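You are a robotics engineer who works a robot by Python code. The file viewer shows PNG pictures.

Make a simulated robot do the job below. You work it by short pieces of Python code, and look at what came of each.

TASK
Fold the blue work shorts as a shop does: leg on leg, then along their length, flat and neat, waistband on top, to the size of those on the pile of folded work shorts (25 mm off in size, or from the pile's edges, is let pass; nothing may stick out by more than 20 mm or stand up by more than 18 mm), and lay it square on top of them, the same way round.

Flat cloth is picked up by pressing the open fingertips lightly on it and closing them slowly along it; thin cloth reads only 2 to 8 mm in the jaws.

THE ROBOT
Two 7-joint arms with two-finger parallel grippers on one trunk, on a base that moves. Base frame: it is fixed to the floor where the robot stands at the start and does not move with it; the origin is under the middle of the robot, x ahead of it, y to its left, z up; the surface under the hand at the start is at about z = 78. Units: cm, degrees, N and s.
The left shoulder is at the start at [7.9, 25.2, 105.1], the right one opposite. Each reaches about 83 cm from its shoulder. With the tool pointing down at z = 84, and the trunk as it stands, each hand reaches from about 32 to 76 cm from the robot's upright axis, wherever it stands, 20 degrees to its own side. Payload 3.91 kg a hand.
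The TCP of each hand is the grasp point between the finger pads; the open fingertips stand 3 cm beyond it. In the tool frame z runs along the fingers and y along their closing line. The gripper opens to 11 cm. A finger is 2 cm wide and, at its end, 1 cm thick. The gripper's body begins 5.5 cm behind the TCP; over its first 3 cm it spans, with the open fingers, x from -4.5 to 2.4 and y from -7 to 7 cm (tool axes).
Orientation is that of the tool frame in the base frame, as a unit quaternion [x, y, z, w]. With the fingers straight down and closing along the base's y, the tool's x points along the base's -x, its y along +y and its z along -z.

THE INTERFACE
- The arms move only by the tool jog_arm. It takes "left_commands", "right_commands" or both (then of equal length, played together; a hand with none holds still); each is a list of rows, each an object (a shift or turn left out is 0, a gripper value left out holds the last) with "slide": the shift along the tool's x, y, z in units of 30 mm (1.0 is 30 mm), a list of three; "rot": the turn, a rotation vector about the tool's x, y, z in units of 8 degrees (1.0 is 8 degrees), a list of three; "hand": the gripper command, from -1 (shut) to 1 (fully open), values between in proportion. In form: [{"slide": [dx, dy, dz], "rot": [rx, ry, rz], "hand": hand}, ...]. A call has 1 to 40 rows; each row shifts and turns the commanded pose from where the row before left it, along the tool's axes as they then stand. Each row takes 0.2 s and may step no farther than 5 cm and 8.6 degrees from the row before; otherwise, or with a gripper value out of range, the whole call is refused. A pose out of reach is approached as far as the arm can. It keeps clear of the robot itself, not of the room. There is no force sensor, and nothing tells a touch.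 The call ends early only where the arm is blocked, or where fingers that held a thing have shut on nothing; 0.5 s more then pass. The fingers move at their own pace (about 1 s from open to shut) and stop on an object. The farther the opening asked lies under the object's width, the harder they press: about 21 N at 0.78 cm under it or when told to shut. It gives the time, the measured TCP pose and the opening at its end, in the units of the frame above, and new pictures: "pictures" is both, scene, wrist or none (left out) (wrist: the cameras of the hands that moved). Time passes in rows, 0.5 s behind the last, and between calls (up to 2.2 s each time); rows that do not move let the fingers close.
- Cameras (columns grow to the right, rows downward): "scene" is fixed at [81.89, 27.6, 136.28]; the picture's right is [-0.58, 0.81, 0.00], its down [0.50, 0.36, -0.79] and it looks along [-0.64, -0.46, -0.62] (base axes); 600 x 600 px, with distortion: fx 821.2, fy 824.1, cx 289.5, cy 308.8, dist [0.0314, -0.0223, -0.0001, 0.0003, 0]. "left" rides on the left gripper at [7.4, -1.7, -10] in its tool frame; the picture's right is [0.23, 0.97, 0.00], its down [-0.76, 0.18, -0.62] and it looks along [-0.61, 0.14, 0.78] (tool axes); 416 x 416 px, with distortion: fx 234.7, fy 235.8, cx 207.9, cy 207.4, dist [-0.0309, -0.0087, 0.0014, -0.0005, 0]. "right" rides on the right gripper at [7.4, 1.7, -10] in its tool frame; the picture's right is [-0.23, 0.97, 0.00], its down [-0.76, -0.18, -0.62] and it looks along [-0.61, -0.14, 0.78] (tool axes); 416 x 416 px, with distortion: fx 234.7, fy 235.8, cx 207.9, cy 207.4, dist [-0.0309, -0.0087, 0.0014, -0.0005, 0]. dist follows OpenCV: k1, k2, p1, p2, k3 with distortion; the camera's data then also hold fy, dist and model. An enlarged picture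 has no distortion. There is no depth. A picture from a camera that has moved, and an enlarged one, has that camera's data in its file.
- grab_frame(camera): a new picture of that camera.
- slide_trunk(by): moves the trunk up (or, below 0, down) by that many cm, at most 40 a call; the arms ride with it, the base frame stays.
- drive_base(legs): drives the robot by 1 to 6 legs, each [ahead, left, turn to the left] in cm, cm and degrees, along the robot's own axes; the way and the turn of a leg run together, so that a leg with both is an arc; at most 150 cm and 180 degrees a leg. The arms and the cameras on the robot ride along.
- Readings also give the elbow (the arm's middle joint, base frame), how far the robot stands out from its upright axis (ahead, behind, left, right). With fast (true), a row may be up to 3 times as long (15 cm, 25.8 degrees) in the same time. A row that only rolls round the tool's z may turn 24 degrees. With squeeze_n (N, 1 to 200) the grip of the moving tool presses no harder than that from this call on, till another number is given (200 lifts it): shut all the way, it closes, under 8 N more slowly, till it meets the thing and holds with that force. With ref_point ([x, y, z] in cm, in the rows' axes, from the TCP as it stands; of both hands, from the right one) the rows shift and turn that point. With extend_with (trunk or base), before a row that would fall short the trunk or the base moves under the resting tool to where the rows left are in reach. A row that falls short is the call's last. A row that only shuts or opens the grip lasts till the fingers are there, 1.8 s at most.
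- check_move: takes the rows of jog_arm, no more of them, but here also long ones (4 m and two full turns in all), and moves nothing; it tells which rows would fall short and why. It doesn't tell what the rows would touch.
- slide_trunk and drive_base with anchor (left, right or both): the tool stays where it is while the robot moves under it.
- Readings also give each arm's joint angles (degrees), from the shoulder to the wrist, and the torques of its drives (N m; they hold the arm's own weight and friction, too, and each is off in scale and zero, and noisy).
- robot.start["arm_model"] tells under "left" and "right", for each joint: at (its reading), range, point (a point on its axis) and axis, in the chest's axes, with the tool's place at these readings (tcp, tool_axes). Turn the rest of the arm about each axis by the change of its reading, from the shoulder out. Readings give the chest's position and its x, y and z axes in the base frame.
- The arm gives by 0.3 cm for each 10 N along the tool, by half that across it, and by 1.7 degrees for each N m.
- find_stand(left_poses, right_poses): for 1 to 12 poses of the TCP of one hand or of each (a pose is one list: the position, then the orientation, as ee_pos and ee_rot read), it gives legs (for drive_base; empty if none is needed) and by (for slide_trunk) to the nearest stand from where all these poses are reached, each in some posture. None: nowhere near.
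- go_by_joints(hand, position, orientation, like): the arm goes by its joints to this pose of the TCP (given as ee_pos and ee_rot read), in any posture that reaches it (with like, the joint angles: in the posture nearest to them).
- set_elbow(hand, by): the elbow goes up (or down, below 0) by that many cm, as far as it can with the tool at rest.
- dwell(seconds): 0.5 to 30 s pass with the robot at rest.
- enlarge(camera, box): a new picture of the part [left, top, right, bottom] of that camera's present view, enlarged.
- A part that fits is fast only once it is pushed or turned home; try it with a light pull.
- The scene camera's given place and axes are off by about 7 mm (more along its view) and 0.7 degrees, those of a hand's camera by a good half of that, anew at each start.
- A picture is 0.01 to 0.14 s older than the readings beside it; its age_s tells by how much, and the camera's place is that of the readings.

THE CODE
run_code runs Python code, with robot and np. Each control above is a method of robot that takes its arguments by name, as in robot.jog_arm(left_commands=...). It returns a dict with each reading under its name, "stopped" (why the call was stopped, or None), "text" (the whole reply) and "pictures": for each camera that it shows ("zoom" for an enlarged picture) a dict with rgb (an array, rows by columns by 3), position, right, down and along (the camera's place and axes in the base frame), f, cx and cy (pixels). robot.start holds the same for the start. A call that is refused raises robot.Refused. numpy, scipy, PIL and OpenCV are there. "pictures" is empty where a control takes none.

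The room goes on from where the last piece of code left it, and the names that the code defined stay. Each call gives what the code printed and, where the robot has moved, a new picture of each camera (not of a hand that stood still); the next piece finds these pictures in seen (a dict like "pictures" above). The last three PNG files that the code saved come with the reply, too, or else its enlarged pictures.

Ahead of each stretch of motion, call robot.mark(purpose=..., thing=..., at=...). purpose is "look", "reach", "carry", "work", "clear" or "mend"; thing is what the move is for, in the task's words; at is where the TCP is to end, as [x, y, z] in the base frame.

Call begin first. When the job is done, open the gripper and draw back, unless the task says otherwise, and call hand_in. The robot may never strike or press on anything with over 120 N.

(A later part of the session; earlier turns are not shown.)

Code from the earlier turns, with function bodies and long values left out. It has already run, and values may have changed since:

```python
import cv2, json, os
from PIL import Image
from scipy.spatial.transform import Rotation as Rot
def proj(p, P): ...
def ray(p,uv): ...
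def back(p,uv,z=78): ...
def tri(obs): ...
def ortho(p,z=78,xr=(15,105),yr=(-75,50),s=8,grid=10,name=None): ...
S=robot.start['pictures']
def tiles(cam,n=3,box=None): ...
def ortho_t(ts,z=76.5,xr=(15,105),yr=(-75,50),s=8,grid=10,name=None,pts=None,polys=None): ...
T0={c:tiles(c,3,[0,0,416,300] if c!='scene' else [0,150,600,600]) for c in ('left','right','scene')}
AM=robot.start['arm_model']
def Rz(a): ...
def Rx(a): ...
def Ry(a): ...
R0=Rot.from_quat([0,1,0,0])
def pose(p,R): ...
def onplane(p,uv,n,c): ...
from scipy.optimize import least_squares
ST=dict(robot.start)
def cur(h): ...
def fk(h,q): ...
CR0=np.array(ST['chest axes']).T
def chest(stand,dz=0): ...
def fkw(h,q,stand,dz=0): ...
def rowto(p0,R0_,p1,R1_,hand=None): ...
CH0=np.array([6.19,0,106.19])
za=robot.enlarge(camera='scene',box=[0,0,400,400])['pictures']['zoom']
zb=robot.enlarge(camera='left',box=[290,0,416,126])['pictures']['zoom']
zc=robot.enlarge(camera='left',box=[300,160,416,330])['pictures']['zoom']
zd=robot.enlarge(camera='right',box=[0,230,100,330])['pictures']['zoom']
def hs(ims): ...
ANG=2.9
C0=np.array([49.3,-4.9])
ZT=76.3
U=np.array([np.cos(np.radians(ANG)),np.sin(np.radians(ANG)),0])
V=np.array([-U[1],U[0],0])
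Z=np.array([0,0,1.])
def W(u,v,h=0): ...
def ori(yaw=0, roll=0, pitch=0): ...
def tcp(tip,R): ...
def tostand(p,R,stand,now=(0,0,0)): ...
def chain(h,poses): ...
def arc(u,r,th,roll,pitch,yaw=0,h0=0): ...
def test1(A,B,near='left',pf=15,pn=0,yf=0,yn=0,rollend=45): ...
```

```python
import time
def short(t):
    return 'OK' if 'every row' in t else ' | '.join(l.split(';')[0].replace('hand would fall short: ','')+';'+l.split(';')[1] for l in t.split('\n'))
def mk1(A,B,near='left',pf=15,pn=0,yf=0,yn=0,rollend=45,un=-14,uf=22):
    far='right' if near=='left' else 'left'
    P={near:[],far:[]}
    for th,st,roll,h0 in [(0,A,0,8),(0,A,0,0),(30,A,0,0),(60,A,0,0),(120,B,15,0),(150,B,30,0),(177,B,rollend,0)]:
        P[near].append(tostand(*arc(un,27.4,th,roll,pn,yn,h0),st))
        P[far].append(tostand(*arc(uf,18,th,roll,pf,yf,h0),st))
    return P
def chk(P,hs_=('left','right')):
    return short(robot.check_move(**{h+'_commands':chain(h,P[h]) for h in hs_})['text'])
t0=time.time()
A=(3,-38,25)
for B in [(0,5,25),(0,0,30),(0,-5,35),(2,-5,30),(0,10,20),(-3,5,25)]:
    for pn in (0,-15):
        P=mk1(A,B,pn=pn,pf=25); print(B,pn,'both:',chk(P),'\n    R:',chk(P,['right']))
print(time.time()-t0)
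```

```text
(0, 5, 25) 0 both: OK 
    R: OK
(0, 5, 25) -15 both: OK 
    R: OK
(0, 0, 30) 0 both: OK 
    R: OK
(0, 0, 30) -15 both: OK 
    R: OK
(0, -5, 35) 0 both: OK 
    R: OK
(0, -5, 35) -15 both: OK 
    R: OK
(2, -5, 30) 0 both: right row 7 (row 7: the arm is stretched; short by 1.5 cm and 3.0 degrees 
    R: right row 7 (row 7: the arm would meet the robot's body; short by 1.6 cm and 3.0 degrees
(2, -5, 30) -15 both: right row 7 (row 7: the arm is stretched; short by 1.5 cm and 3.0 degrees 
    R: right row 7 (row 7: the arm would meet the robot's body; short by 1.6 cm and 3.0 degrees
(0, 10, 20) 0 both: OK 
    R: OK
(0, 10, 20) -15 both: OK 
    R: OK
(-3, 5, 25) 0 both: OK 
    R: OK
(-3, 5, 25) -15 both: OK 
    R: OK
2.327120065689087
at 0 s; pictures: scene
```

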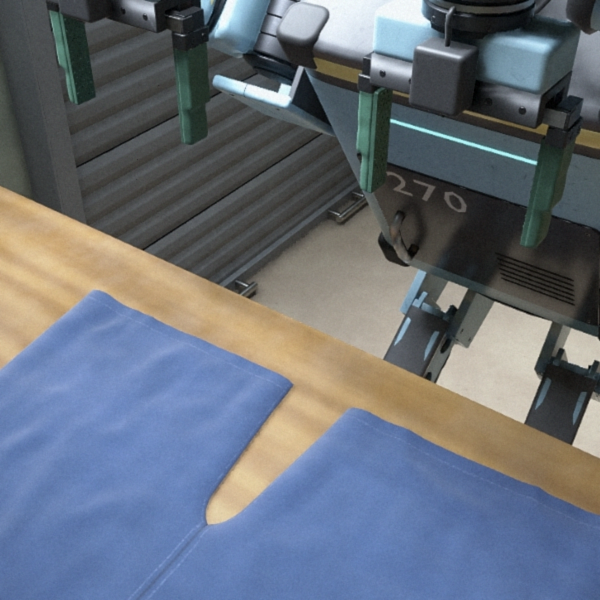

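```python
def pv(u,v,h,roll,pitch,yaw=0):
    R=ori(yaw,roll,pitch); return tcp(W(u,v,h),R),R
def mk2(A,D,pf=28,pn=0,rollend=42,un=-13,uf=22):
    B=(A[0]+D*V[0],A[1]+D*V[1],A[2]); rn,rf=27.4,18
    hn=np.sqrt(rn**2-(D/2)**2)-1; hf=np.sqrt(rf**2-(D/2)**2)
    P={'left':[],'right':[]}
    for (vn,h1,vf,h2),st,roll in [((-rn,8,-rf,8),A,0),((-rn,0,-rf,0),A,0),((-D/2,hn,-D/2,hf),A,10),((rn*.87,rn*.5,rf*.95,rf*.3),B,30),((rn,1.5,rf,1.5),B,rollend),((rn+6,7,rf+6,7),B,rollend)]:
        P['left'].append(tostand(*pv(un,vn,h1,roll,pn),st)); P['right'].append(tostand(*pv(uf,vf,h2,roll,pf),st))
    return P
for hd in (22,28,34):
    for y0 in (-28,-32,-36):
        for x0 in (0,3):
            print((x0,y0,hd),chk(mk2((x0,y0,hd),28)))
```

```text
(0, -28, 22) left row 1, 2 (row 1: the arm would meet the robot's body; short by 3.3 cm and 2.0 degrees | right row 5, 6 (row 5: the arm would meet the robot's body; short by 2.0 cm and 5.0 degrees
(3, -28, 22) left row 1, 2 (row 1: the arm would meet the robot's body; short by 3.2 cm and 2.0 degrees | right row 6 (row 6: the arm would meet the robot's body; short by 7.9 cm and 0.0 degrees
(0, -32, 22) right row 4, 5, 6 (row 4: the arm is stretched; short by 0.9 cm and 3.0 degrees
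(3, -32, 22) right row 5, 6 (row 5: the arm would meet the robot's body; short by 3.7 cm and 10.0 degrees
(0, -36, 22) right row 4, 5, 6 (row 4: the arm would meet the robot's body; short by 4.2 cm and 12.0 degrees
(3, -36, 22) right row 4, 5, 6 (row 4: the arm is stretched; short by 2.5 cm and 7.0 degrees
(0, -28, 28) left row 1, 2, 3 (row 1: the arm would meet the robot's body; short by 8.3 cm and 5.0 degrees | right row 6 (row 6: the arm is stretched; short by 4.9 cm and 0.0 degrees
(3, -28, 28) left row 1, 2, 3 (row 1: the arm would meet the robot's body; short by 19.9 cm and 13.0 degrees | right row 6 (row 6: the arm would meet the robot's body; short by 1.4 cm and 0.0 degrees
(0, -32, 28) left row 1, 2 (row 1: the arm would meet the robot's body; short by 3.1 cm and 2.0 degrees | right row 5, 6 (row 5: the arm is stretched; short by 1.9 cm and 5.0 degrees
(3, -32, 28) left row 1 (row 1: the arm would meet the robot's body; short by 2.0 cm and 1.0 degrees | right row 6 (row 6: the arm is stretched; short by 8.1 cm and 0.0 degrees
(0, -36, 28) right row 4, 5, 6 (row 4: the arm is stretched; short by 0.9 cm and 3.0 degrees
(3, -36, 28) right row 5, 6 (row 5: the arm is stretched; short by 3.4 cm and 9.0 degrees
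(0, -28, 34) left row 1, 2, 3 (row 1: the arm would meet the robot's body; short by 21.5 cm and 17.0 degrees
(3, -28, 34) left row 1, 2, 3 (row 1: the arm would meet the robot's body; short by 22.9 cm and 17.0 degrees
(0, -32, 34) left row 1, 2, 3 (row 1: the arm would meet the robot's body; short by 8.1 cm and 7.0 degrees | right row 6 (row 6: the arm is stretched; short by 5.5 cm and 0.0 degrees
(3, -32, 34) left row 1, 2, 3 (row 1: the arm would meet the robot's body; short by 19.7 cm and 16.0 degrees | right row 6 (row 6: the arm is stretched; short by 1.8 cm and 0.0 degrees
(0, -36, 34) left row 1, 2 (row 1: the arm would meet the robot's body; short by 3.3 cm and 3.0 degrees | right row 5, 6 (row 5: the arm is stretched; short by 2.1 cm and 6.0 degrees
(3, -36, 34) left row 1 (row 1: the arm would meet the robot's body; short by 1.1 cm and 1.0 degrees | right row 5, 6 (row 5: the arm is stretched; short by 0.3 cm and 1.0 degrees
at 0 s; pictures: scene
```

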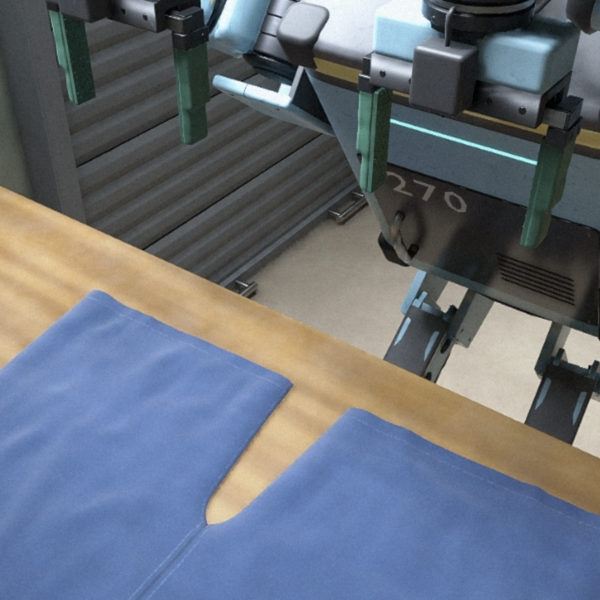

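```python
def mk3(A,B,pf=20,pn=0,rollend=42,un=-13,uf=22,D=26):
    rn,rf=27.4,18
    hn=np.sqrt(rn**2-(D/2)**2)-1; hf=np.sqrt(rf**2-(D/2)**2)
    P={'left':[],'right':[]}
    for (vn,h1,vf,h2),st,roll in [((-rn,8,-rf,8),A,0),((-rn,0,-rf,0),A,0),((-D/2,hn,-D/2,hf),A,10),((rn*.87,rn*.5,rf*.95,rf*.3),B,30),((rn,1.5,rf,1.5),B,rollend),((rn+5,7,rf+5,7),B,rollend)]:
        P['right'].append(tostand(*pv(un,vn,h1,roll,pn),st)); P['left'].append(tostand(*pv(uf,vf,h2,roll,pf),st))
    return P
for hd in (-15,-25,-35):
    for x0 in (0,):
        for y0 in (0,5,10):
            print((x0,y0,hd),chk(mk3((x0,y0,hd),(x0-1.4,y0+28,hd),pf=28,D=28)))
for y in (20,30,40,50,60,-30,-40,-50,-60,-70):
    r=robot.find_stand(left_poses=[pose([80,y+9,79.5],R0)],right_poses=[pose([80,y-9,79.5],R0)])
    print(y,r['text'].replace('\n',' '))
```

```text
(0, 0, -15) left row 1, 2, 3 (row 1: the arm would meet the robot's body; short by 2.7 cm and 2.0 degrees | right row 5, 6 (row 5: the arm would meet the robot's body; short by 5.5 cm and 5.0 degrees
(0, 5, -15) left row 1, 2, 3 (row 1: the arm would meet the robot's body; short by 8.5 cm and 6.0 degrees | right row 6 (row 6: the arm would meet the robot's body; short by 4.6 cm and 0.0 degrees
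(0, 10, -15) left row 1, 2, 3, 4 (row 1: the arm would meet the robot's body; short by 14.6 cm and 9.0 degrees
(0, 0, -25) right row 4, 5, 6 (row 4: the arm would meet the robot's body; short by 3.1 cm and 4.0 degrees
(0, 5, -25) left row 2 (row 2: the arm is stretched; short by 5.0 cm and 0.0 degrees | right row 5, 6 (row 5: the arm would meet the robot's body; short by 7.7 cm and 7.0 degrees
(0, 10, -25) left row 1, 2, 3 (row 1: the arm would meet the robot's body; short by 5.5 cm and 4.0 degrees | right row 6 (row 6: the arm would meet the robot's body; short by 6.0 cm and 0.0 degrees
(0, 0, -35) right row 4, 5, 6 (row 4: the arm would meet the robot's body; short by 8.3 cm and 12.0 degrees
(0, 5, -35) right row 4, 5, 6 (row 4: the arm would meet the robot's body; short by 4.4 cm and 6.0 degrees
(0, 10, -35) right row 5, 6 (row 5: the arm would meet the robot's body; short by 10.6 cm and 10.0 degrees
20 legs: [[22.5, 15.0, 0.0]] by: 10.0
30 legs: [[22.5, 22.5, 0.0]] by: 10.0
40 legs: [[22.5, 22.5, 0.0], [0.0, 0.0, 15.0]] by: 10.0
50 legs: None by: None
60 legs: None by: None
-30 legs: [[22.5, -30.0, 0.0]] by: 10.0
-40 legs: [[22.5, -37.5, 0.0]] by: 10.0
-50 legs: [[22.5, -45.0, 0.0]] by: 10.0
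-60 legs: [[22.5, -60.0, 0.0]] by: 10.0
-70 legs: [[22.5, -60.0, 0.0]] by: 10.0
at 0 s; pictures: scene
```

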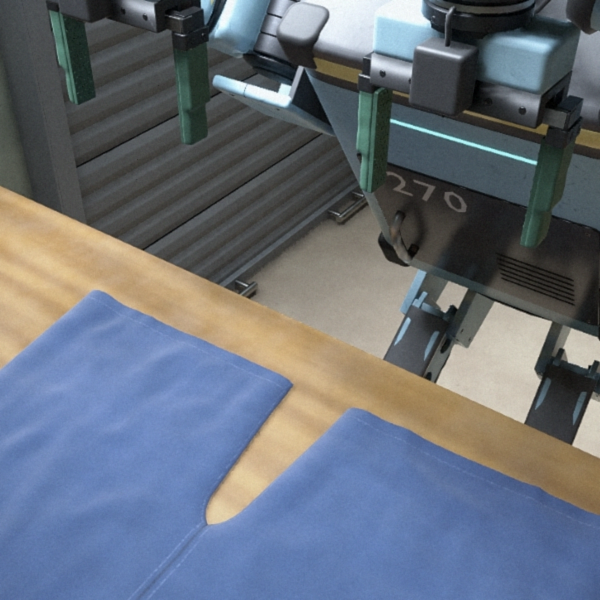

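```python
def mk2(A,D,pf=32,pn=0,rollend=35,un=-13,uf=22,extra=0):
    B=(A[0]+(D+extra)*V[0],A[1]+(D+extra)*V[1],A[2]); rn,rf=27.4,18
    P={'left':[],'right':[]}
    for (vn,h1,vf,h2),st,roll in [((-rn,4,-rf,4),A,0),((-rn,0,-rf,0),A,0),((-D/2,22,-D/2,12),A,10),((rn*.85,rn*.4,rf*.9,rf*.35),B,28),((rn,1.5,rf,1.5),B,rollend)]:
        P['left'].append(tostand(*pv(un,vn,h1,roll,pn),st)); P['right'].append(tostand(*pv(uf,vf,h2,roll,pf),st))
    for h in P:
        p,R=P[h][-1]; P[h].append((p+R.apply([0,0,-7])+[0,0,1],R))
    return P
for hd in (18,22,26,30):
    for y0 in (-31,-33,-35):
        for x0 in (-1,2):
            print((x0,y0,hd),chk(mk2((x0,y0,hd),27)))
```

```text
(-1, -31, 18) right row 4, 5, 6 (row 4: the arm would meet the robot's body; short by 1.7 cm and 4.0 degrees
(2, -31, 18) right row 5, 6 (row 5: the arm would meet the robot's body; short by 5.5 cm and 8.0 degrees
(-1, -33, 18) right row 4, 5, 6 (row 4: the arm would meet the robot's body; short by 3.3 cm and 8.0 degrees
(2, -33, 18) right row 4, 5, 6 (row 4: the arm would meet the robot's body; short by 1.7 cm and 4.0 degrees
(-1, -35, 18) right row 4, 5, 6 (row 4: the arm would meet the robot's body; short by 5.2 cm and 13.0 degrees
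(2, -35, 18) right row 4, 5, 6 (row 4: the arm would meet the robot's body; short by 3.4 cm and 8.0 degrees
(-1, -31, 22) right row 5, 6 (row 5: the arm would meet the robot's body; short by 4.1 cm and 6.0 degrees
(2, -31, 22) right row 5, 6 (row 5: the arm would meet the robot's body; short by 1.7 cm and 2.0 degrees
(-1, -33, 22) right row 4, 5, 6 (row 4: the arm is stretched; short by 0.9 cm and 2.0 degrees
(2, -33, 22) right row 5, 6 (row 5: the arm would meet the robot's body; short by 4.1 cm and 6.0 degrees
(-1, -35, 22) right row 4, 5, 6 (row 4: the arm is stretched; short by 2.5 cm and 6.0 degrees
(2, -35, 22) right row 4, 5, 6 (row 4: the arm would meet the robot's body; short by 0.9 cm and 2.0 degrees
(-1, -31, 26) left row 1, 2 (row 1: the arm would meet the robot's body; short by 2.1 cm and 1.0 degrees | right row 5, 6 (row 5: the arm is stretched; short by 0.8 cm and 1.0 degrees
(2, -31, 26) left row 1 (row 1: the arm would meet the robot's body; short by 1.2 cm and 1.0 degrees
(-1, -33, 26) right row 5, 6 (row 5: the arm is stretched; short by 3.1 cm and 4.0 degrees
(2, -33, 26) right row 5, 6 (row 5: the arm would meet the robot's body; short by 0.7 cm and 1.0 degrees
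(-1, -35, 26) right row 5, 6 (row 5: the arm is stretched; short by 5.5 cm and 8.0 degrees
(2, -35, 26) right row 5, 6 (row 5: the arm would meet the robot's body; short by 3.0 cm and 4.0 degrees
(-1, -31, 30) left row 1, 2, 3 (row 1: the arm would meet the robot's body; short by 6.6 cm and 4.0 degrees
(2, -31, 30) left row 1, 2 (row 1: the arm would meet the robot's body; short by 4.7 cm and 3.0 degrees
(-1, -33, 30) left row 1, 2 (row 1: the arm would meet the robot's body; short by 3.1 cm and 2.0 degrees
(2, -33, 30) left row 1 (row 1: the arm would meet the robot's body; short by 2.3 cm and 2.0 degrees
(-1, -35, 30) right row 5, 6 (row 5: the arm is stretched; short by 2.5 cm and 3.0 degrees
(2, -35, 30) right row 6 (row 6: the arm would meet the robot's body; short by 1.0 cm and 0.0 degrees
at 0 s; pictures: scene
```

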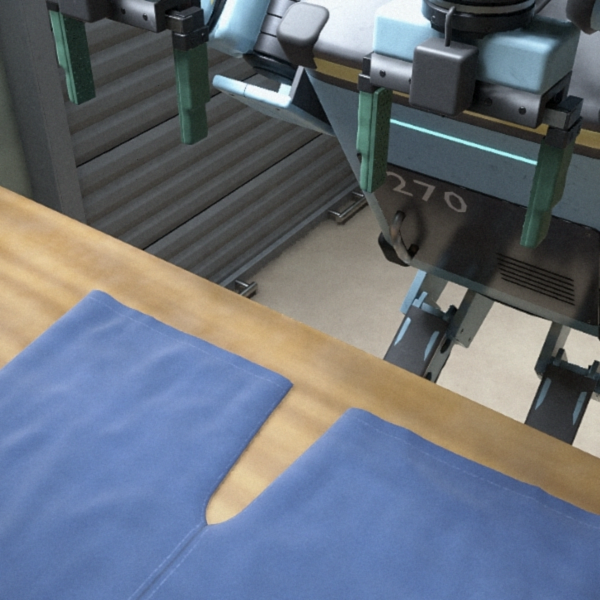

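```python
def bluemask(im):
    im=im.astype(int); return ((im[...,2]-im[...,0])>25)&(im[...,2]>im[...,1]+12)
def ortho_uv(ts,z=76.5,ur=(-25,36),vr=(-40,40),s=10):
    us=np.arange(ur[1],ur[0],-1/s); vs=np.arange(vr[1],vr[0],-1/s)
    Vv,Uu=np.meshgrid(vs,us); P=np.array([C0[0],C0[1],z])+Uu[...,None]*U+Vv[...,None]*V
    im=np.zeros(Uu.shape+(3,),np.uint8); best=np.zeros(Uu.shape)
    for p in ts:
        uv=proj(p,P).astype(np.float32); H,W_=p['rgb'].shape[:2]
        m=np.minimum(np.minimum(uv[...,0],W_-1-uv[...,0]),np.minimum(uv[...,1],H-1-uv[...,1]))
        t=cv2.remap(np.ascontiguousarray(p['rgb']),uv[...,0],uv[...,1],cv2.INTER_LINEAR)
        k=m>best; im[k]=t[k]; best[k]=m[k]
    return im,us,vs
iL,us,vs=ortho_uv(T0['left']); iR,_,_=ortho_uv(T0['right']); iS,_,_=ortho_uv(T0['scene'])
for u in (-19,-16,-13,-10,-5,-2,0,2,5,10,15,18,20,22,24,26,28,29.5):
    i=np.argmin(abs(us-u)); o=[]
    for im,f in ((iL,np.max),(iR,np.min),(iS,np.min)):
        m=bluemask(im)[i]&(vs>-35); o.append(round(float(f(vs[m])),1) if m.any() else None)
    print(u,o)
Image.fromarray(np.hstack([iL[:,:400],iR[:,400:]])).save('a.png')
```

```text
-19 [32.7, -33.3, -32.3]
-16 [32.4, -33.0, -31.9]
-13 [32.2, -32.7, -31.7]
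-10 [31.9, -32.4, -31.3]
-5 [31.5, -31.8, -30.8]
-2 [31.1, -31.4, -28.6]
0 [29.8, -30.0, -26.3]
2 [29.5, -29.7, -24.1]
5 [29.1, -29.3, -20.7]
10 [27.9, -28.0, -15.1]
15 [26.2, -26.3, -9.5]
18 [25.0, -24.9, None]
20 [24.0, -23.9, None]
22 [23.0, -22.9, None]
24 [22.0, -21.8, None]
26 [21.0, -20.6, None]
28 [20.6, -20.5, None]
29.5 [None, -20.5, None]
at 0 s; pictures: a.png
```

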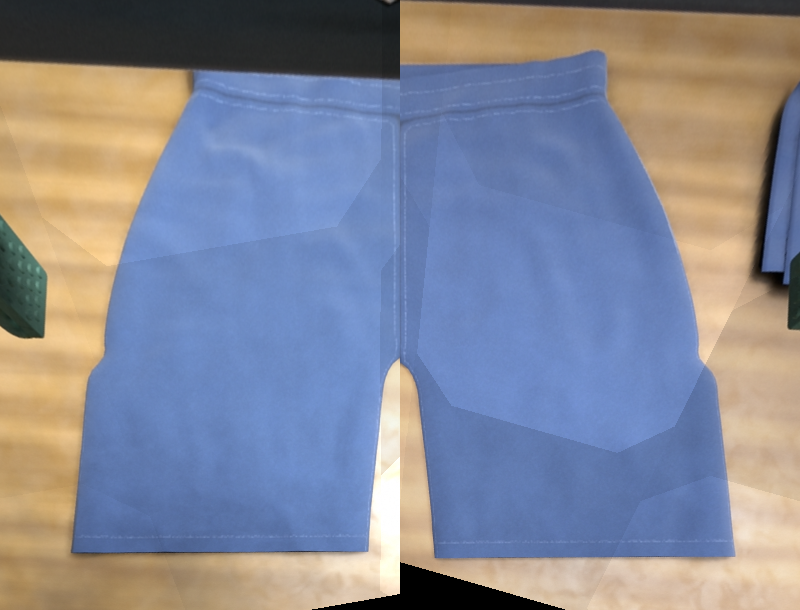

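```python
from scipy.spatial.transform import Slerp
from scipy.interpolate import PchipInterpolator
def hv(w): return float(np.clip(w/11*2-1,-1,1))
WID={'left':11.,'right':11.}
def upd(r,show=True):
    for k,v in r.items():
        if k not in('pictures','text'): ST[k]=v
    if show:
        print('stopped:',r['stopped'],'t',r['clock'],'base',r.get('robot x, y, heading'),'chest',r.get('chest position'))
        for h in('left','right'):
            p,R=cur(h); tip=p+3*R.apply([0,0,1]); d=tip-W(0,0,0)
            print(h,p,'tip uvh',np.round([d@U,d@V,d[2]],2),'w',ST[h+'_width'],'q',ST[h+'_joint angles'],'tq',ST[h+'_joint torques'],'elb',ST[h+'_elbow'])
    return r
def plan(way,start=None,vmax=3.0,rmax=6.5,n=None,ease=True):
    """way: {hand:[(p,R,width or None),...]} with equal lengths; smooth curve through the points"""
    K={}
    for h,w in way.items():
        p,R=(start or {}).get(h) or cur(h)
        ws=[WID[h]]
        for a in w: ws.append(a[2] if len(a)>2 and a[2] is not None else ws[-1])
        K[h]=(np.array([p]+[a[0] for a in w],float),Rot.concatenate([R]+[a[1] for a in w]),np.array(ws))
    m=len(next(iter(way.values())))
    seg=np.full(m,1e-3)
    for h,(P,Rs,ws) in K.items():
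        seg=np.maximum(seg,np.linalg.norm(np.diff(P,axis=0),axis=1)/vmax)
        seg=np.maximum(seg,np.degrees((Rs[:-1].inv()*Rs[1:]).magnitude())/rmax)
    T=np.r_[0,np.cumsum(seg)]
    if n is None: n=int(np.ceil(T[-1]))+(2 if ease else 0)
    sp=np.ones(n)
    if ease and n>=5: sp[[0,-1]]=0.35; sp[[1,-2]]=0.75
    ts=np.clip(np.cumsum(sp)/sp.sum()*T[-1],0,T[-1])
    out={}
    for h,(P,Rs,ws) in K.items():
        PP=PchipInterpolator(T,P)(ts); RR=Slerp(T,Rs)(ts); ww=np.interp(ts,T,ws)
        p,R=P[0],Rs[0]; rows=[]
        for i in range(n):
            rows.append(rowto(p,R,PP[i],RR[i],hv(ww[i]) if np.ptp(ws)>0 else None)); p,R=PP[i],RR[i]
        out[h+'_commands']=rows
    return out,{h:K[h][2][-1] for h in K}
def go(way,pictures=None,check=True,dry=False,extra=None,**kw):
    rows,ws=plan(way,**kw)
    if check:
        t=robot.check_move(**rows)['text']
        if 'every row' not in t or dry:
            print('CHECK:',len(next(iter(rows.values()))),'rows',t); return None
    a=dict(rows); a.update(extra or {})
    if pictures: a['pictures']=pictures
    r=upd(robot.jog_arm(**a)); WID.update(ws)
    for h in way:
        p,R=cur(h); print(' err',h,np.round(p-way[h][-1][0],2),np.round(np.degrees((R*way[h][-1][1].inv()).as_rotvec()),2))
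    return r
def camof(h,p,R):
    s=-1 if h=='left' else 1
    pp=dict(S[h]); p0,Rr=np.array(robot.start[h+'_ee_pos']),Rot.from_quat(robot.start[h+'_ee_rot'])
    D=R*Rr.inv()
    pp['position']=p+D.apply(S[h]['position']-p0)
    for k in('right','down','along'): pp[k]=D.apply(S[h][k])
    return pp
pile=np.array([[51,-52,78],[51,-73,78],[79.5,-73,78],[79.5,-43,78],[59,-40,78]],float)
def toworld(p,R,st): return Rz(st[2]).apply(p)+[st[0],st[1],0], Rz(st[2])*R
for p,R in [([44,-19,110],Rz(-23)*R0),([46,-19,112],Rz(-23)*Ry(-8)*R0),([42,-20,112],Rz(-23)*R0)]:
    p=np.array(p,float)
    print(proj(camof('right',p,R),pile).round().tolist()); print('   ',proj(camof('right',*toworld(p,R,(3,-36,26))),pile).round().tolist())
```

```text
[[109.0, 205.0], [58.0, 243.0], [137.0, 292.0], [213.0, 256.0], [172.0, 203.0]]
    [[103.0, 105.0], [-0.0, 129.0], [76.0, 236.0], [191.0, 221.0], [182.0, 137.0]]
[[97.0, 172.0], [49.0, 211.0], [133.0, 257.0], [205.0, 221.0], [161.0, 168.0]]
    [[82.0, 63.0], [-24.0, 93.0], [68.0, 204.0], [181.0, 186.0], [168.0, 97.0]]
[[121.0, 204.0], [70.0, 240.0], [145.0, 289.0], [220.0, 253.0], [182.0, 201.0]]
    [[119.0, 107.0], [19.0, 130.0], [88.0, 234.0], [199.0, 218.0], [194.0, 138.0]]
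at 0 s; pictures: none, as the robot has not moved
```

```python
def legto(st):
    x,y,h=ST['robot x, y, heading']; th=st[2]-h
    d=Rz(-h-th/2).apply([st[0]-x,st[1]-y,0]); k=np.sinc(np.radians(th/2)/np.pi)
    return [float(d[0]/k),float(d[1]/k),float(th)]
robot.mark(purpose='reach',thing='blue work shorts, outer edge of the right leg',at=[float(v) for v in pv(22,-20.3,0.3,0,24)[0]])
ST['robot x, y, heading']=[0,0,0]
leg=legto((3,-36,26)); print(leg)
r=upd(robot.drive_base(legs=[leg]))
T1={c:tiles(c,3,[0,0,416,300]) for c in ('left','right')}
ortho_t(T1['right'],xr=(20,95),yr=(-78,22),s=10,grid=5,name='a.png')
ortho_t(T1['left'],xr=(20,95),yr=(-60,40),s=10,grid=5,name='b.png')
```

```text
[-5.219798795732082, -36.06078365149436, 26.0]
stopped: None t 3.9 base [2.95, -35.95, 26.1] chest [8.52, -33.32, 106.24]
left [ 31.65 -13.51 110.31] tip uvh [-18.08  -7.7   31.01] w 11.0 q [154.1, 26.7, -78.9, 111.9, 126.1, -101.1, 91.4] tq [19.2, 0.79, 5.78, -4.3, -0.12, -0.06, -0.14] elb [17.19, 12.59, 121.7]
right [ 46.25 -34.51 111.8 ] tip uvh [ -4.56 -29.45  32.5 ] w 11.0 q [158.4, 41.4, -85.9, 110.1, -54.1, 105.8, -105.4] tq [13.75, -2.61, 5.72, -4.56, 0.01, 0.16, 0.03] elb [49.3, -63.49, 120.91]
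at 4 s; pictures: scene, right, left, a.png, b.png
```

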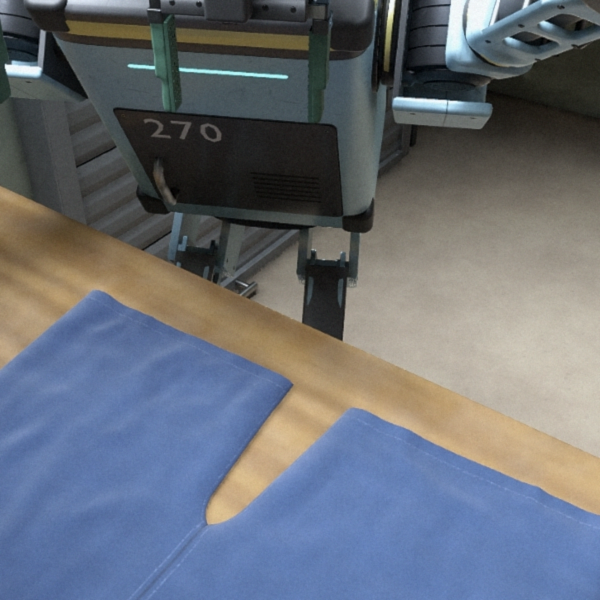

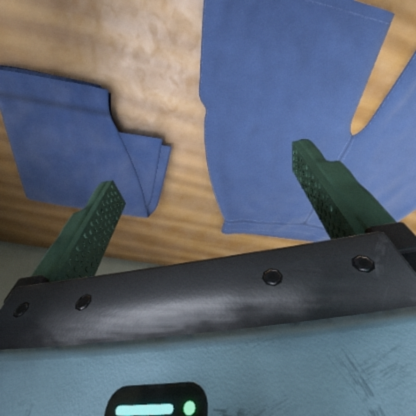

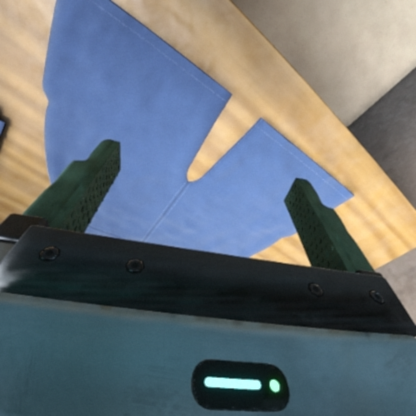

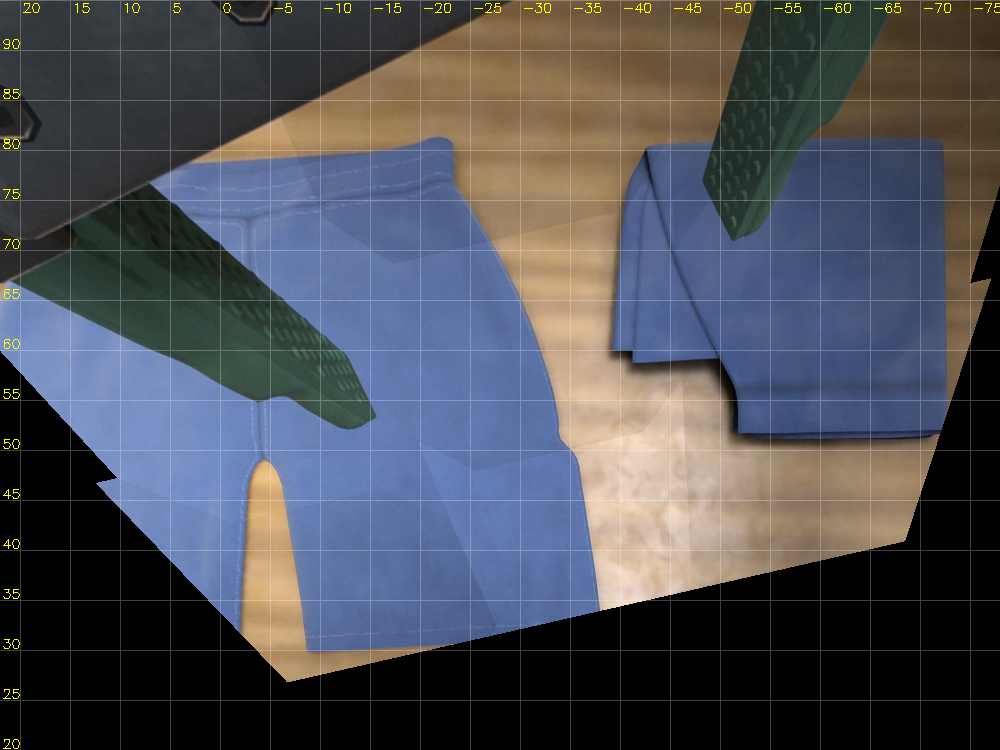

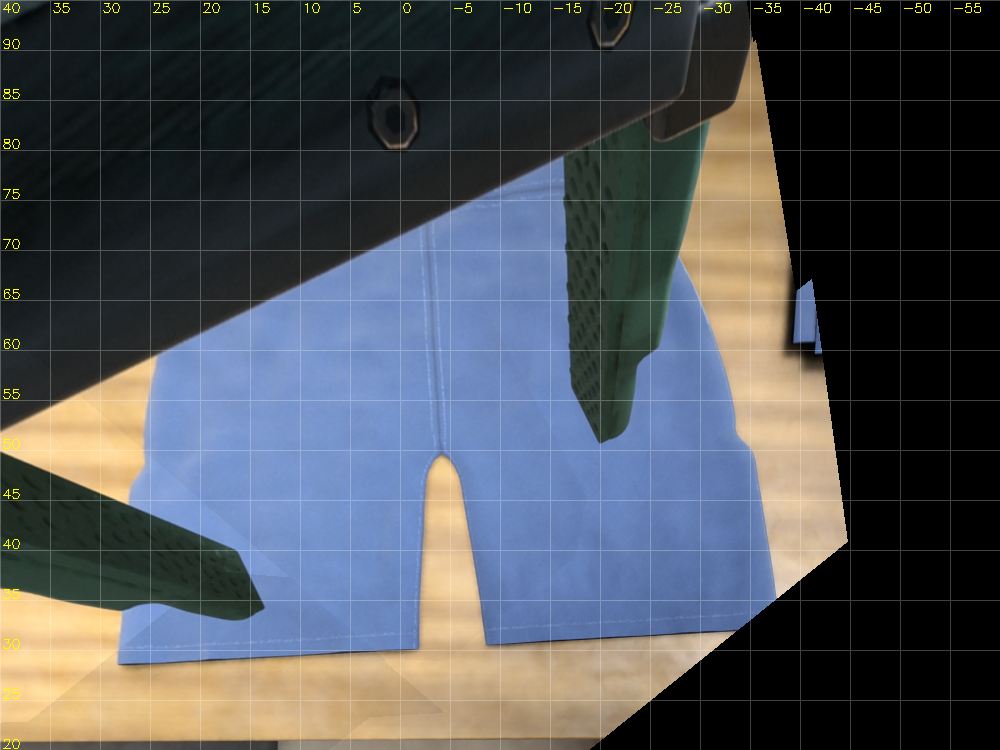

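```python
C0=np.array([48.8,-4.7]); ZT=77.6
PF=24
way={'left':[(*pv(-14,-22,17,0,0),7.5),(*pv(-13.5,-29.3,3.8,0,0),5.0)],
     'right':[(*pv(14,-23,17,0,PF*0.7),7.5),(*pv(22,-19.8,4.0,0,PF),5.0)]}
robot.mark(purpose='reach',thing='blue work shorts, outer edge of the right leg',at=[float(v) for v in way['right'][-1][0]])
r=go(way)
if r:
    T2={c:tiles(c,2,[0,0,416,300]) for c in ('left','right')}
    ortho_t(T2['right'],z=77.8,xr=(55,90),yr=(-50,0),s=20,grid=5,name='a.png')
    ortho_t(T2['left'],z=77.8,xr=(22,57),yr=(-55,-5),s=20,grid=5,name='b.png')
```

```text
stopped: None t 7.2 base [2.96, -35.98, 26.1] chest [8.54, -33.38, 106.17]
left [ 36.86 -34.8   84.35] tip uvh [-13.44 -29.46   3.75] w 5.16 q [132.5, -12.2, -99.5, 101.3, 97.1, -77.0, 88.7] tq [20.19, 2.92, 6.98, -1.33, -0.1, -0.03, 0.02] elb [31.7, -5.1, 109.89]
right [ 70.62 -23.49  84.34] tip uvh [ 22.05 -19.87   3.99] w 5.16 q [130.5, 26.4, -107.9, 81.4, -105.1, 72.2, -97.3] tq [21.72, -0.17, 7.11, -1.86, -0.47, 0.01, 0.01] elb [54.2, -52.8, 108.28]
 err left [ 0.06 -0.15 -0.05] [ 0.   -0.11 -0.15]
 err right [ 0.07 -0.07 -0.  ] [ 0.14  0.21 -0.29]
at 7 s; pictures: scene, right, left, a.png, b.png
```

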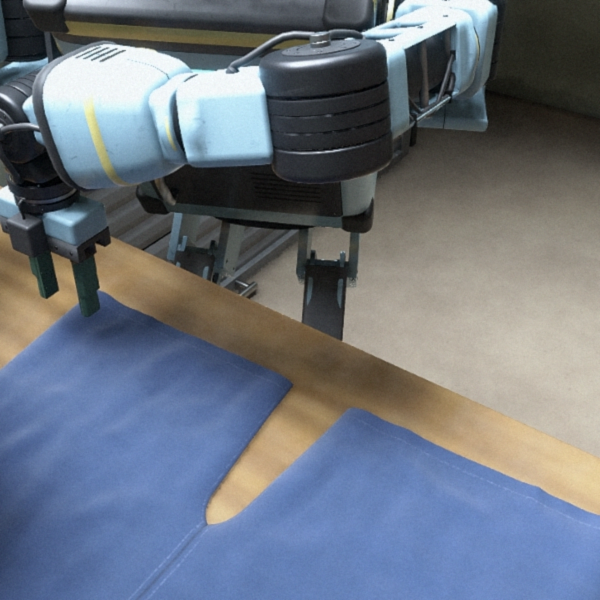

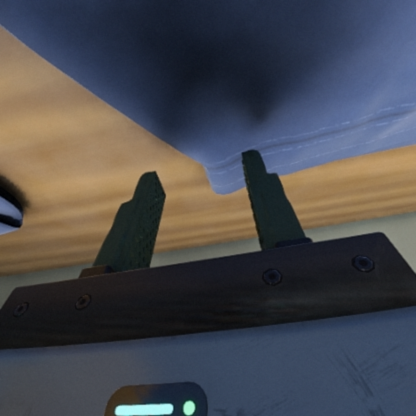

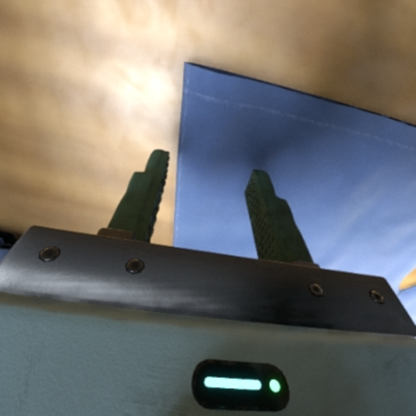

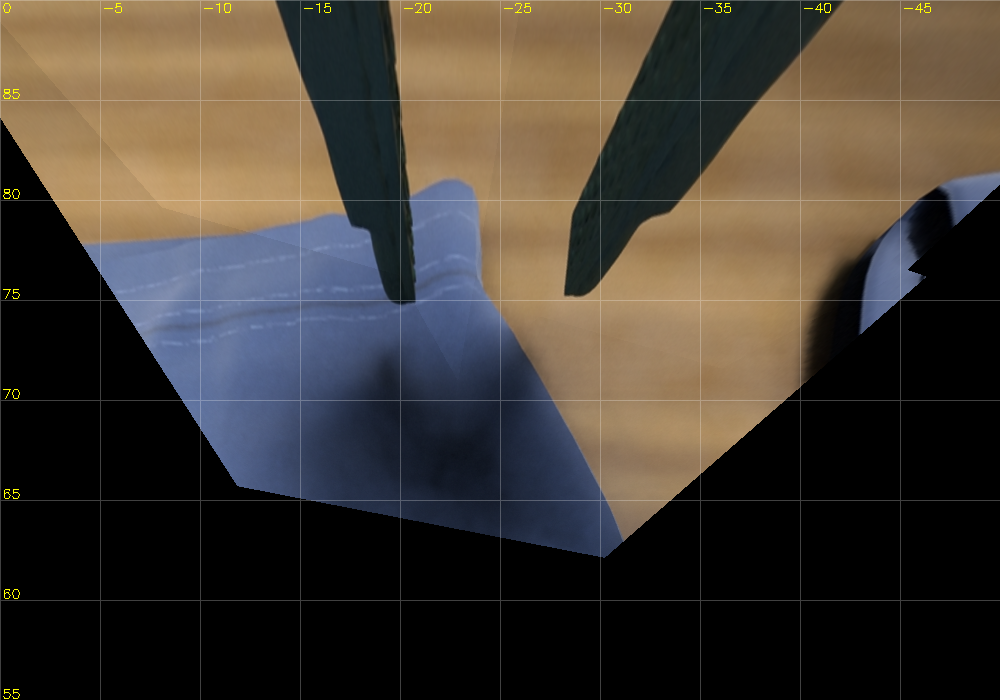

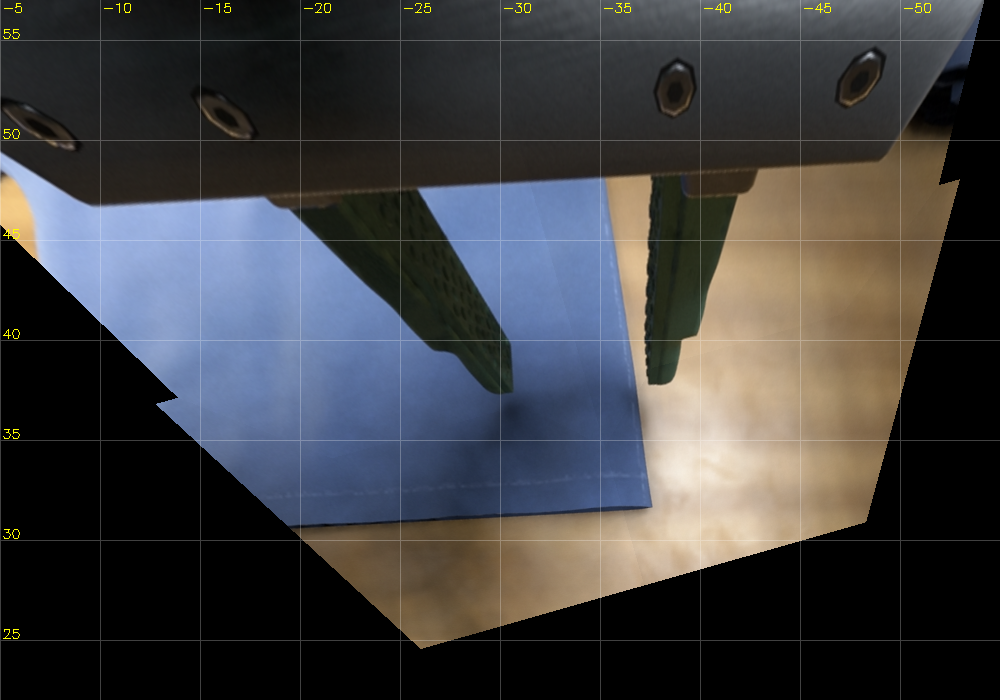

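```python
def tips_overlay(h,box,name=None):
    z=robot.enlarge(camera=h,box=box)['pictures']['zoom']; im=z['rgb'].copy()
    im=cv2.resize(im,None,fx=2,fy=2,interpolation=cv2.INTER_CUBIC)
    im=(255*(im/255.)**0.6).astype(np.uint8)
    p,R=cur(h); w=ST[h+'_width']
    for s in(-1,1):
        q=np.array([[1,s*w/2,3],[-1,s*w/2,3],[-1,s*(w/2+1),3],[1,s*(w/2+1),3]])
        uv=proj(z,p+R.apply(q))*2+0.5
        cv2.polylines(im,[uv.round().astype(np.int32)],True,(255,0,0),1)
    if name: Image.fromarray(im).save(name)
    return im,z
a,_=tips_overlay('left',[130,120,300,240]); b,_=tips_overlay('right',[120,120,290,240])
Image.fromarray(np.vstack([a,b])).save('a.png')
z=robot.enlarge(camera='scene',box=[0,200,160,360])['pictures']['zoom']; im=z['rgb'].copy()
p,R=cur('left'); w=ST['left_width']
for s in(-1,1):
    q=np.array([[1,s*w/2,3],[-1,s*w/2,3],[-1,s*(w/2+1),3],[1,s*(w/2+1),3]])
    cv2.polylines(im,[proj(z,p+R.apply(q)).round().astype(np.int32)],True,(255,0,0),1)
Image.fromarray(im).save('b.png')
z=robot.enlarge(camera='left',box=[160,40,290,130])['pictures']['zoom']; Image.fromarray(cv2.resize(z['rgb'],None,fx=2,fy=2)).save('c.png')
```

```text
at 7 s; pictures: a.png, b.png, c.png
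```

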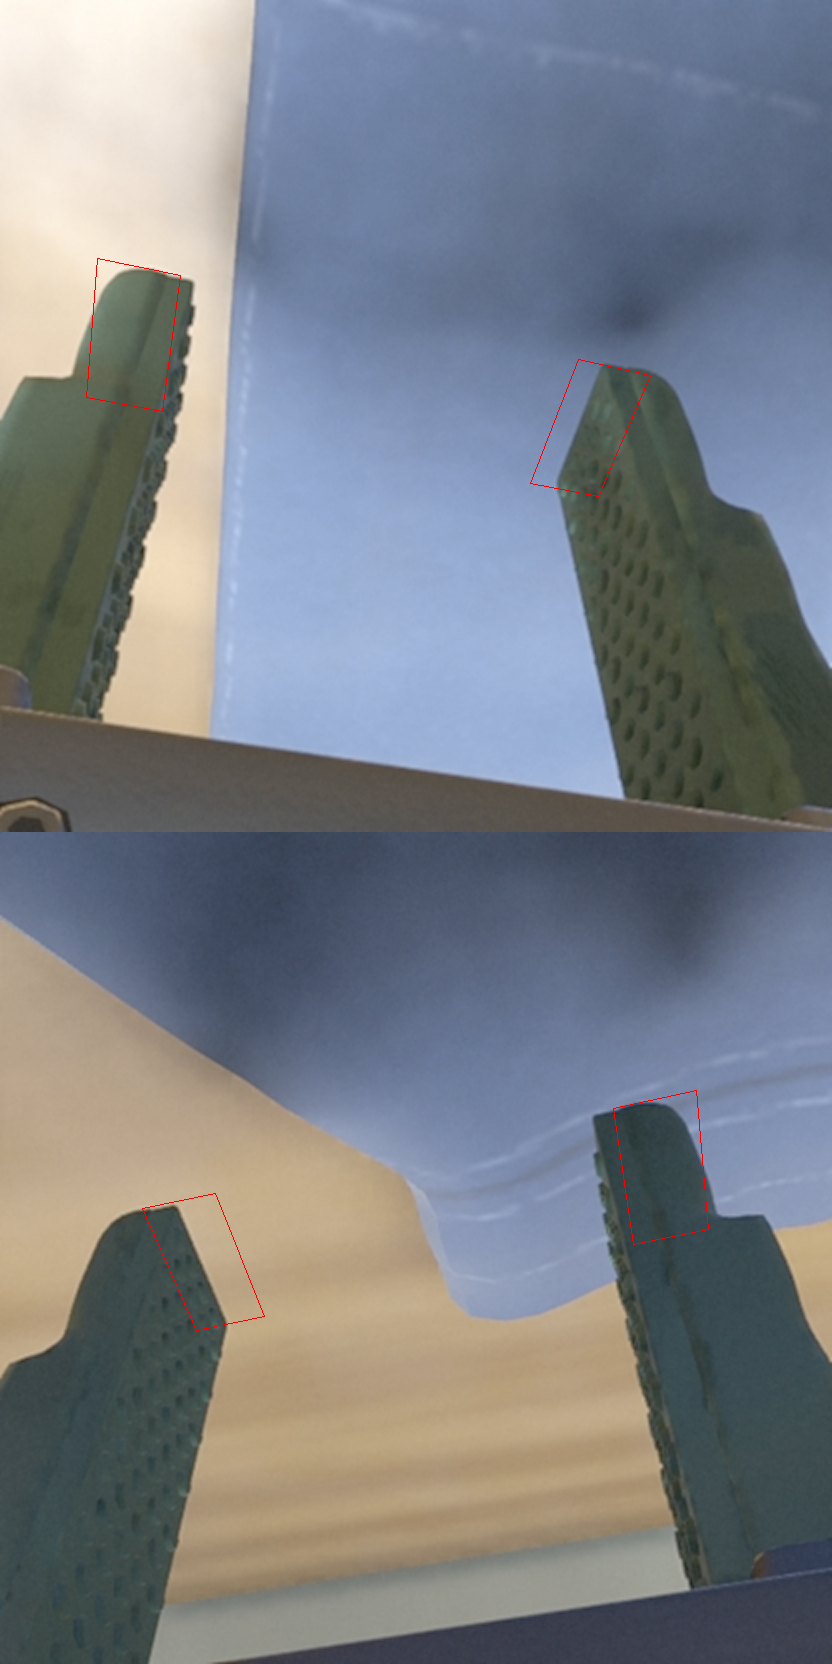

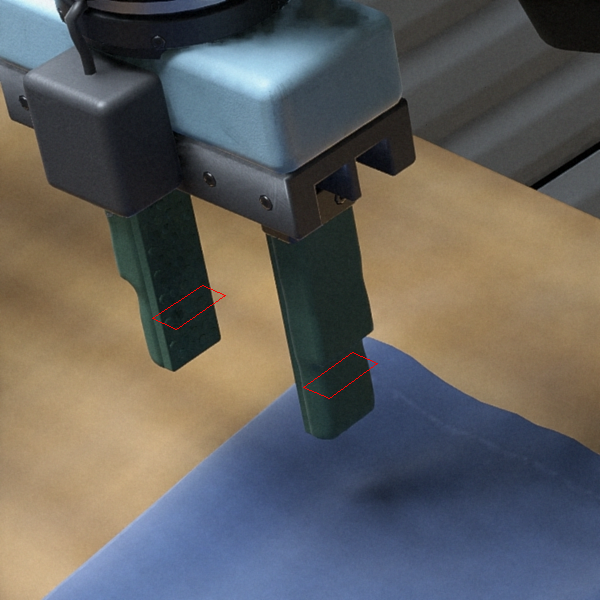

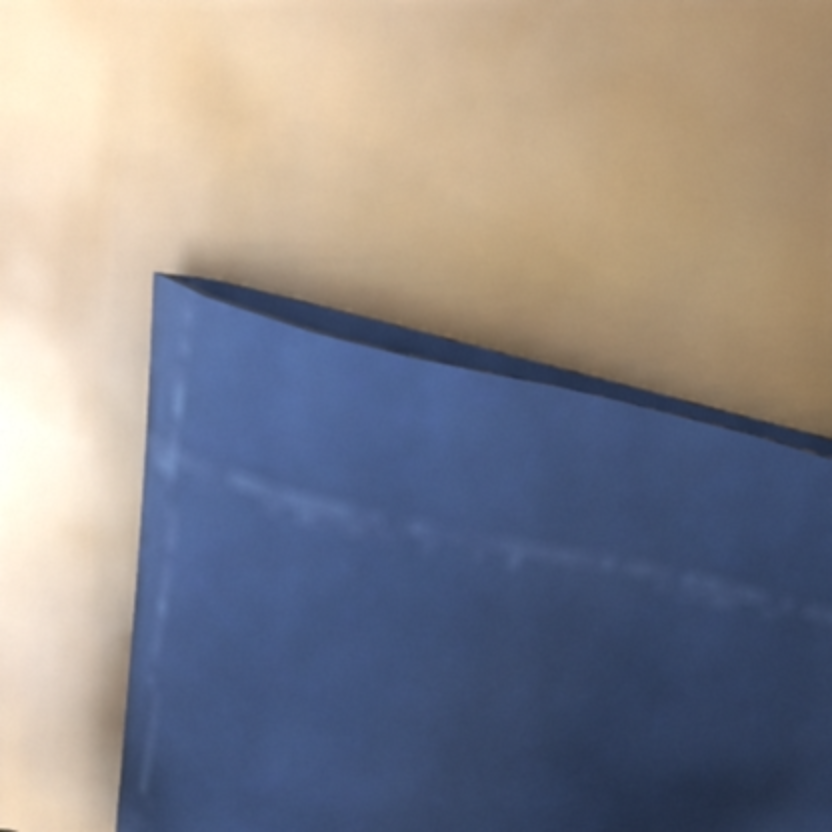

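```python
OBS=[]   # (cam, view, name, camera dict, told ray)
def addo(cam,view,p,z,pts):
    for n,xy in pts.items():
        d=np.array([xy[0],xy[1],z])-p['position']; OBS.append((cam,view,n,p,d/np.linalg.norm(d)))
addo('left','L0',T0['left'][0],76.5,dict(lo=(28.33,26.92),li=(30.08,-2.58),ri=(30.42,-9.42),cr=(49.42,-4.92),ju=(73.5,-3.75)))
addo('right','R0',T0['right'][0],76.5,dict(ri=(29.75,-9.33),ro=(31.42,-39.33),cr=(48.92,-5.0),ju=(73.0,-3.67),wn=(76.58,-24.08),pw=(51.92,-53.42),ph1=(60,-40.58),ph2=(58.83,-42.83),pf=(80.17,-44.42)))
addo('scene','S',T0['scene'][0],76.5,dict(cr=(49.25,-4.75),li=(29.75,-2.33),ri=(30.67,-8.75),ro=(31.0,-38.33)))
addo('right','R1',T1['right'][0],76.5,dict(ri=(29.8,-8.8),cr=(49,-4.5),ju=(73.3,-2.9),wn=(76.5,-23.4),pw=(51.8,-51.8),ph1=(60,-39.3),ph2=(58.8,-41.3),pf=(80.1,-42.6)))
addo('left','L1',T1['left'][0],76.5,dict(lo=(28.6,28.2),li=(30.1,-1.8),ri=(30.5,-8.6),cr=(49.6,-4.2),ph1=(60.7,-39.4)))
addo('right','R2',T2['right'][0],77.8,dict(wn=(75.65,-24.1)))
addo('left','L2',T2['left'][0],77.8,dict(ro=(31.65,-37.55)))
FIX=[]  # (cam, camera dict, ray, known point, view whose arm error moves the point or None)
def addf(cam,z,uv,P,view=None): FIX.append((cam,z,ray(z,[uv])[0],np.array(P),view))
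_,zl=tips_overlay('left',[130,120,300,240]); _,zr=tips_overlay('right',[120,120,290,240])
g=5.33/2
p,R=cur('left')
for uv,q in (((192,281),(1,-g,3)),((604,364),(1,g,3)),((557,484),(-1,g,3))): addf('left',zl,np.array(uv)/2-.25,p+R.apply(q))
zs=robot.enlarge(camera='scene',box=[0,200,160,360])['pictures']['zoom']
for uv,q in (((174,372),(-1,-g,3)),((221,338),(1,-g,3))): addf('scene',zs,uv,p+R.apply(q),'L2')
p,R=cur('right')
for uv,q in (((176,374),(1,-g,3)),((227,494),(-1,-g,3)),((594,283),(1,g,3))): addf('right',zr,np.array(uv)/2-.25,p+R.apply(q))
def axes(p): return np.array([p['right'],p['down'],p['along']]).T
def BA(verbose=True):
    names=sorted({o[2] for o in OBS}); views=sorted({o[1] for o in OBS}-{'S'}); cams=['left','right','scene']
    X0={}
    for o in OBS: X0.setdefault(o[2],o[3]['position']+o[4]*(77.8-o[3]['position'][2])/o[4][2])
    def unpack(x):
        return {c:x[6*i:6*i+6] for i,c in enumerate(cams)},{v:x[18+3*i:21+3*i] for i,v in enumerate(views)},{n:x[18+3*len(views)+3*i:][:3] for i,n in enumerate(names)}
    def res(x):
        c,v,X=unpack(x); r=[]
        def rr(cam,p,d,P,off):
            A=axes(p); o=p['position']+A@c[cam][:3]+off; dd=Rot.from_rotvec(A@np.radians(c[cam][3:])).apply(d)
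            return np.cross(P-o,dd)
        for cam,view,n,p,d in OBS: r+=list(rr(cam,p,d,X[n],v.get(view,np.zeros(3)))/(0.2 if cam=='scene' else 0.1))
        for cam,p,d,P,view in FIX: r+=list(rr(cam,p,d,P+(v[view] if view else 0),0)/0.06)
        for k in cams: r+=list(c[k]/(np.array([.5,.5,.9,.5,.5,.5]) if k=='scene' else np.array([.25,.25,.35,.3,.3,.3])))
        for k in views: r+=list(v[k]/0.22)
        for a,b in (('L0','L1'),('R0','R1')): r+=list((Rz(26).apply(v[a])-v[b])/0.06)
        zs_=[X[n][2] for n in ('lo','li','ri','ro','cr','ju')]; r+=list((np.array(zs_)-np.mean(zs_))/0.15)
        return np.array(r)
    x=np.r_[np.zeros(18+3*len(views)),np.concatenate([X0[n] for n in names])]
    s=least_squares(res,x); c,v,X=unpack(s.x); sd=unpack(np.sqrt(np.diag(np.linalg.inv(s.jac.T@s.jac))))[2]
    if verbose:
        print('cost',s.cost,len(s.fun),len(x))
        for d in (c,v): print({k:np.round(a,2).tolist() for k,a in d.items()})
        for k in X: print(k,X[k].round(2),sd[k].round(2))
    return c,v,X
CAL,VE,XF=BA()
```

```text
cost 20.609727525574474 171 69
{'left': [-0.22, 0.0, -0.09, 0.12, -0.08, -0.1], 'right': [0.32, -0.19, 0.21, -0.15, 0.18, 0.16], 'scene': [0.11, -0.51, 0.51, 0.44, -0.17, -0.33]}
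{'L0': [-0.06, 0.15, 0.08], 'L1': [-0.18, 0.09, 0.05], 'L2': [0.18, 0.03, -0.17], 'R0': [0.15, 0.05, 0.02], 'R1': [0.06, 0.11, -0.0], 'R2': [0.0, 0.27, -0.03]}
cr [48.73 -4.86 77.91] [0.12 0.11 0.19]
ju [71.94 -3.58 78.08] [0.17 0.12 0.21]
li [29.87 -2.55 78.06] [0.15 0.14 0.2 ]
lo [28.28 26.06 78.15] [0.19 0.24 0.22]
pf [ 76.4  -41.43  80.27] [0.34 0.18 0.4 ]
ph1 [ 58.65 -38.48  79.12] [0.2  0.15 0.34]
ph2 [ 57.28 -40.31  79.6 ] [0.2  0.17 0.38]
pw [ 50.77 -49.96  79.72] [0.19 0.25 0.43]
ri [30.23 -9.12 77.98] [0.14 0.13 0.19]
ro [ 31.73 -37.75  78.19] [0.15 0.18 0.2 ]
wn [ 75.05 -23.29  78.21] [0.29 0.12 0.33]
at 7 s; pictures: 188_zoom.png, 189_zoom.png, 190_zoom.png
```

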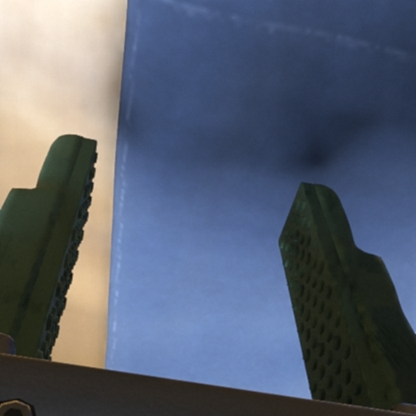

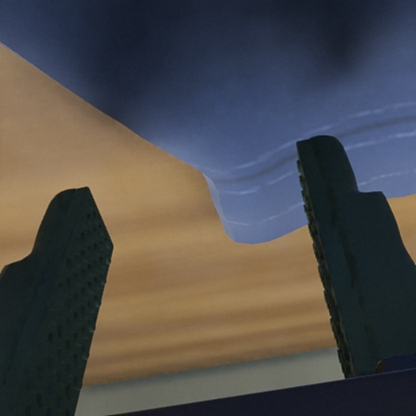

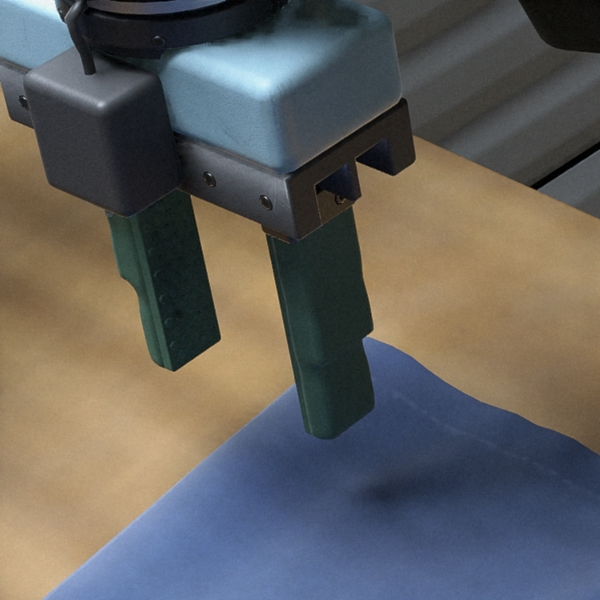

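```python
def fix(p,cam):
    q=dict(p); A=axes(p); c=CAL[cam]; D=Rot.from_rotvec(A@np.radians(c[3:]))
    q['position']=p['position']+A@c[:3]
    for k in('right','down','along'): q[k]=D.apply(p[k])
    return q
def fx(ts,cam): return [fix(p,cam) for p in ts]
def foot(p,R,w):
    return [p+R.apply(np.array([[1,s*w/2,3],[-1,s*w/2,3],[-1,s*(w/2+1),3],[1,s*(w/2+1),3]])) for s in(-1,1)]
ZT=77.9; C0=np.array([48.73,-4.86]); ANG=3.15
U=np.array([np.cos(np.radians(ANG)),np.sin(np.radians(ANG)),0]); V=np.array([-U[1],U[0],0])
def uvh(P): d=np.asarray(P)-W(0,0,0); return np.stack([d@U,d@V,d[...,2]],-1)
for k in XF: print(k,uvh(XF[k]).round(2))
a=ortho_t(fx(T2['right'],'right'),z=78.1,xr=(60,85),yr=(-38,-10),s=20,grid=5,polys=foot(*cur('right'),5.2))
b=ortho_t(fx(T2['left'],'left'),z=78.1,xr=(25,50),yr=(-48,-20),s=20,grid=5,polys=foot(*cur('left'),5.2))
Image.fromarray(np.hstack([a,b])).save('a.png')
ortho_t(fx(T1['right'],'right'),z=80.0,xr=(45,85),yr=(-78,-33),s=20,grid=5,name='b.png')
```

```text
cr [-0.    0.    0.01]
ju [23.25 -0.    0.18]
li [-18.71   3.35   0.16]
lo [-18.72  32.     0.25]
pf [ 25.62 -38.03   2.37]
ph1 [  8.06 -34.11   1.22]
ph2 [  6.59 -35.87   1.7 ]
pw [ -0.44 -45.15   1.82]
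ri [-18.71  -3.24   0.08]
ro [-18.78 -31.91   0.29]
wn [ 25.27 -19.85   0.31]
at 7 s; pictures: a.png, b.png
```

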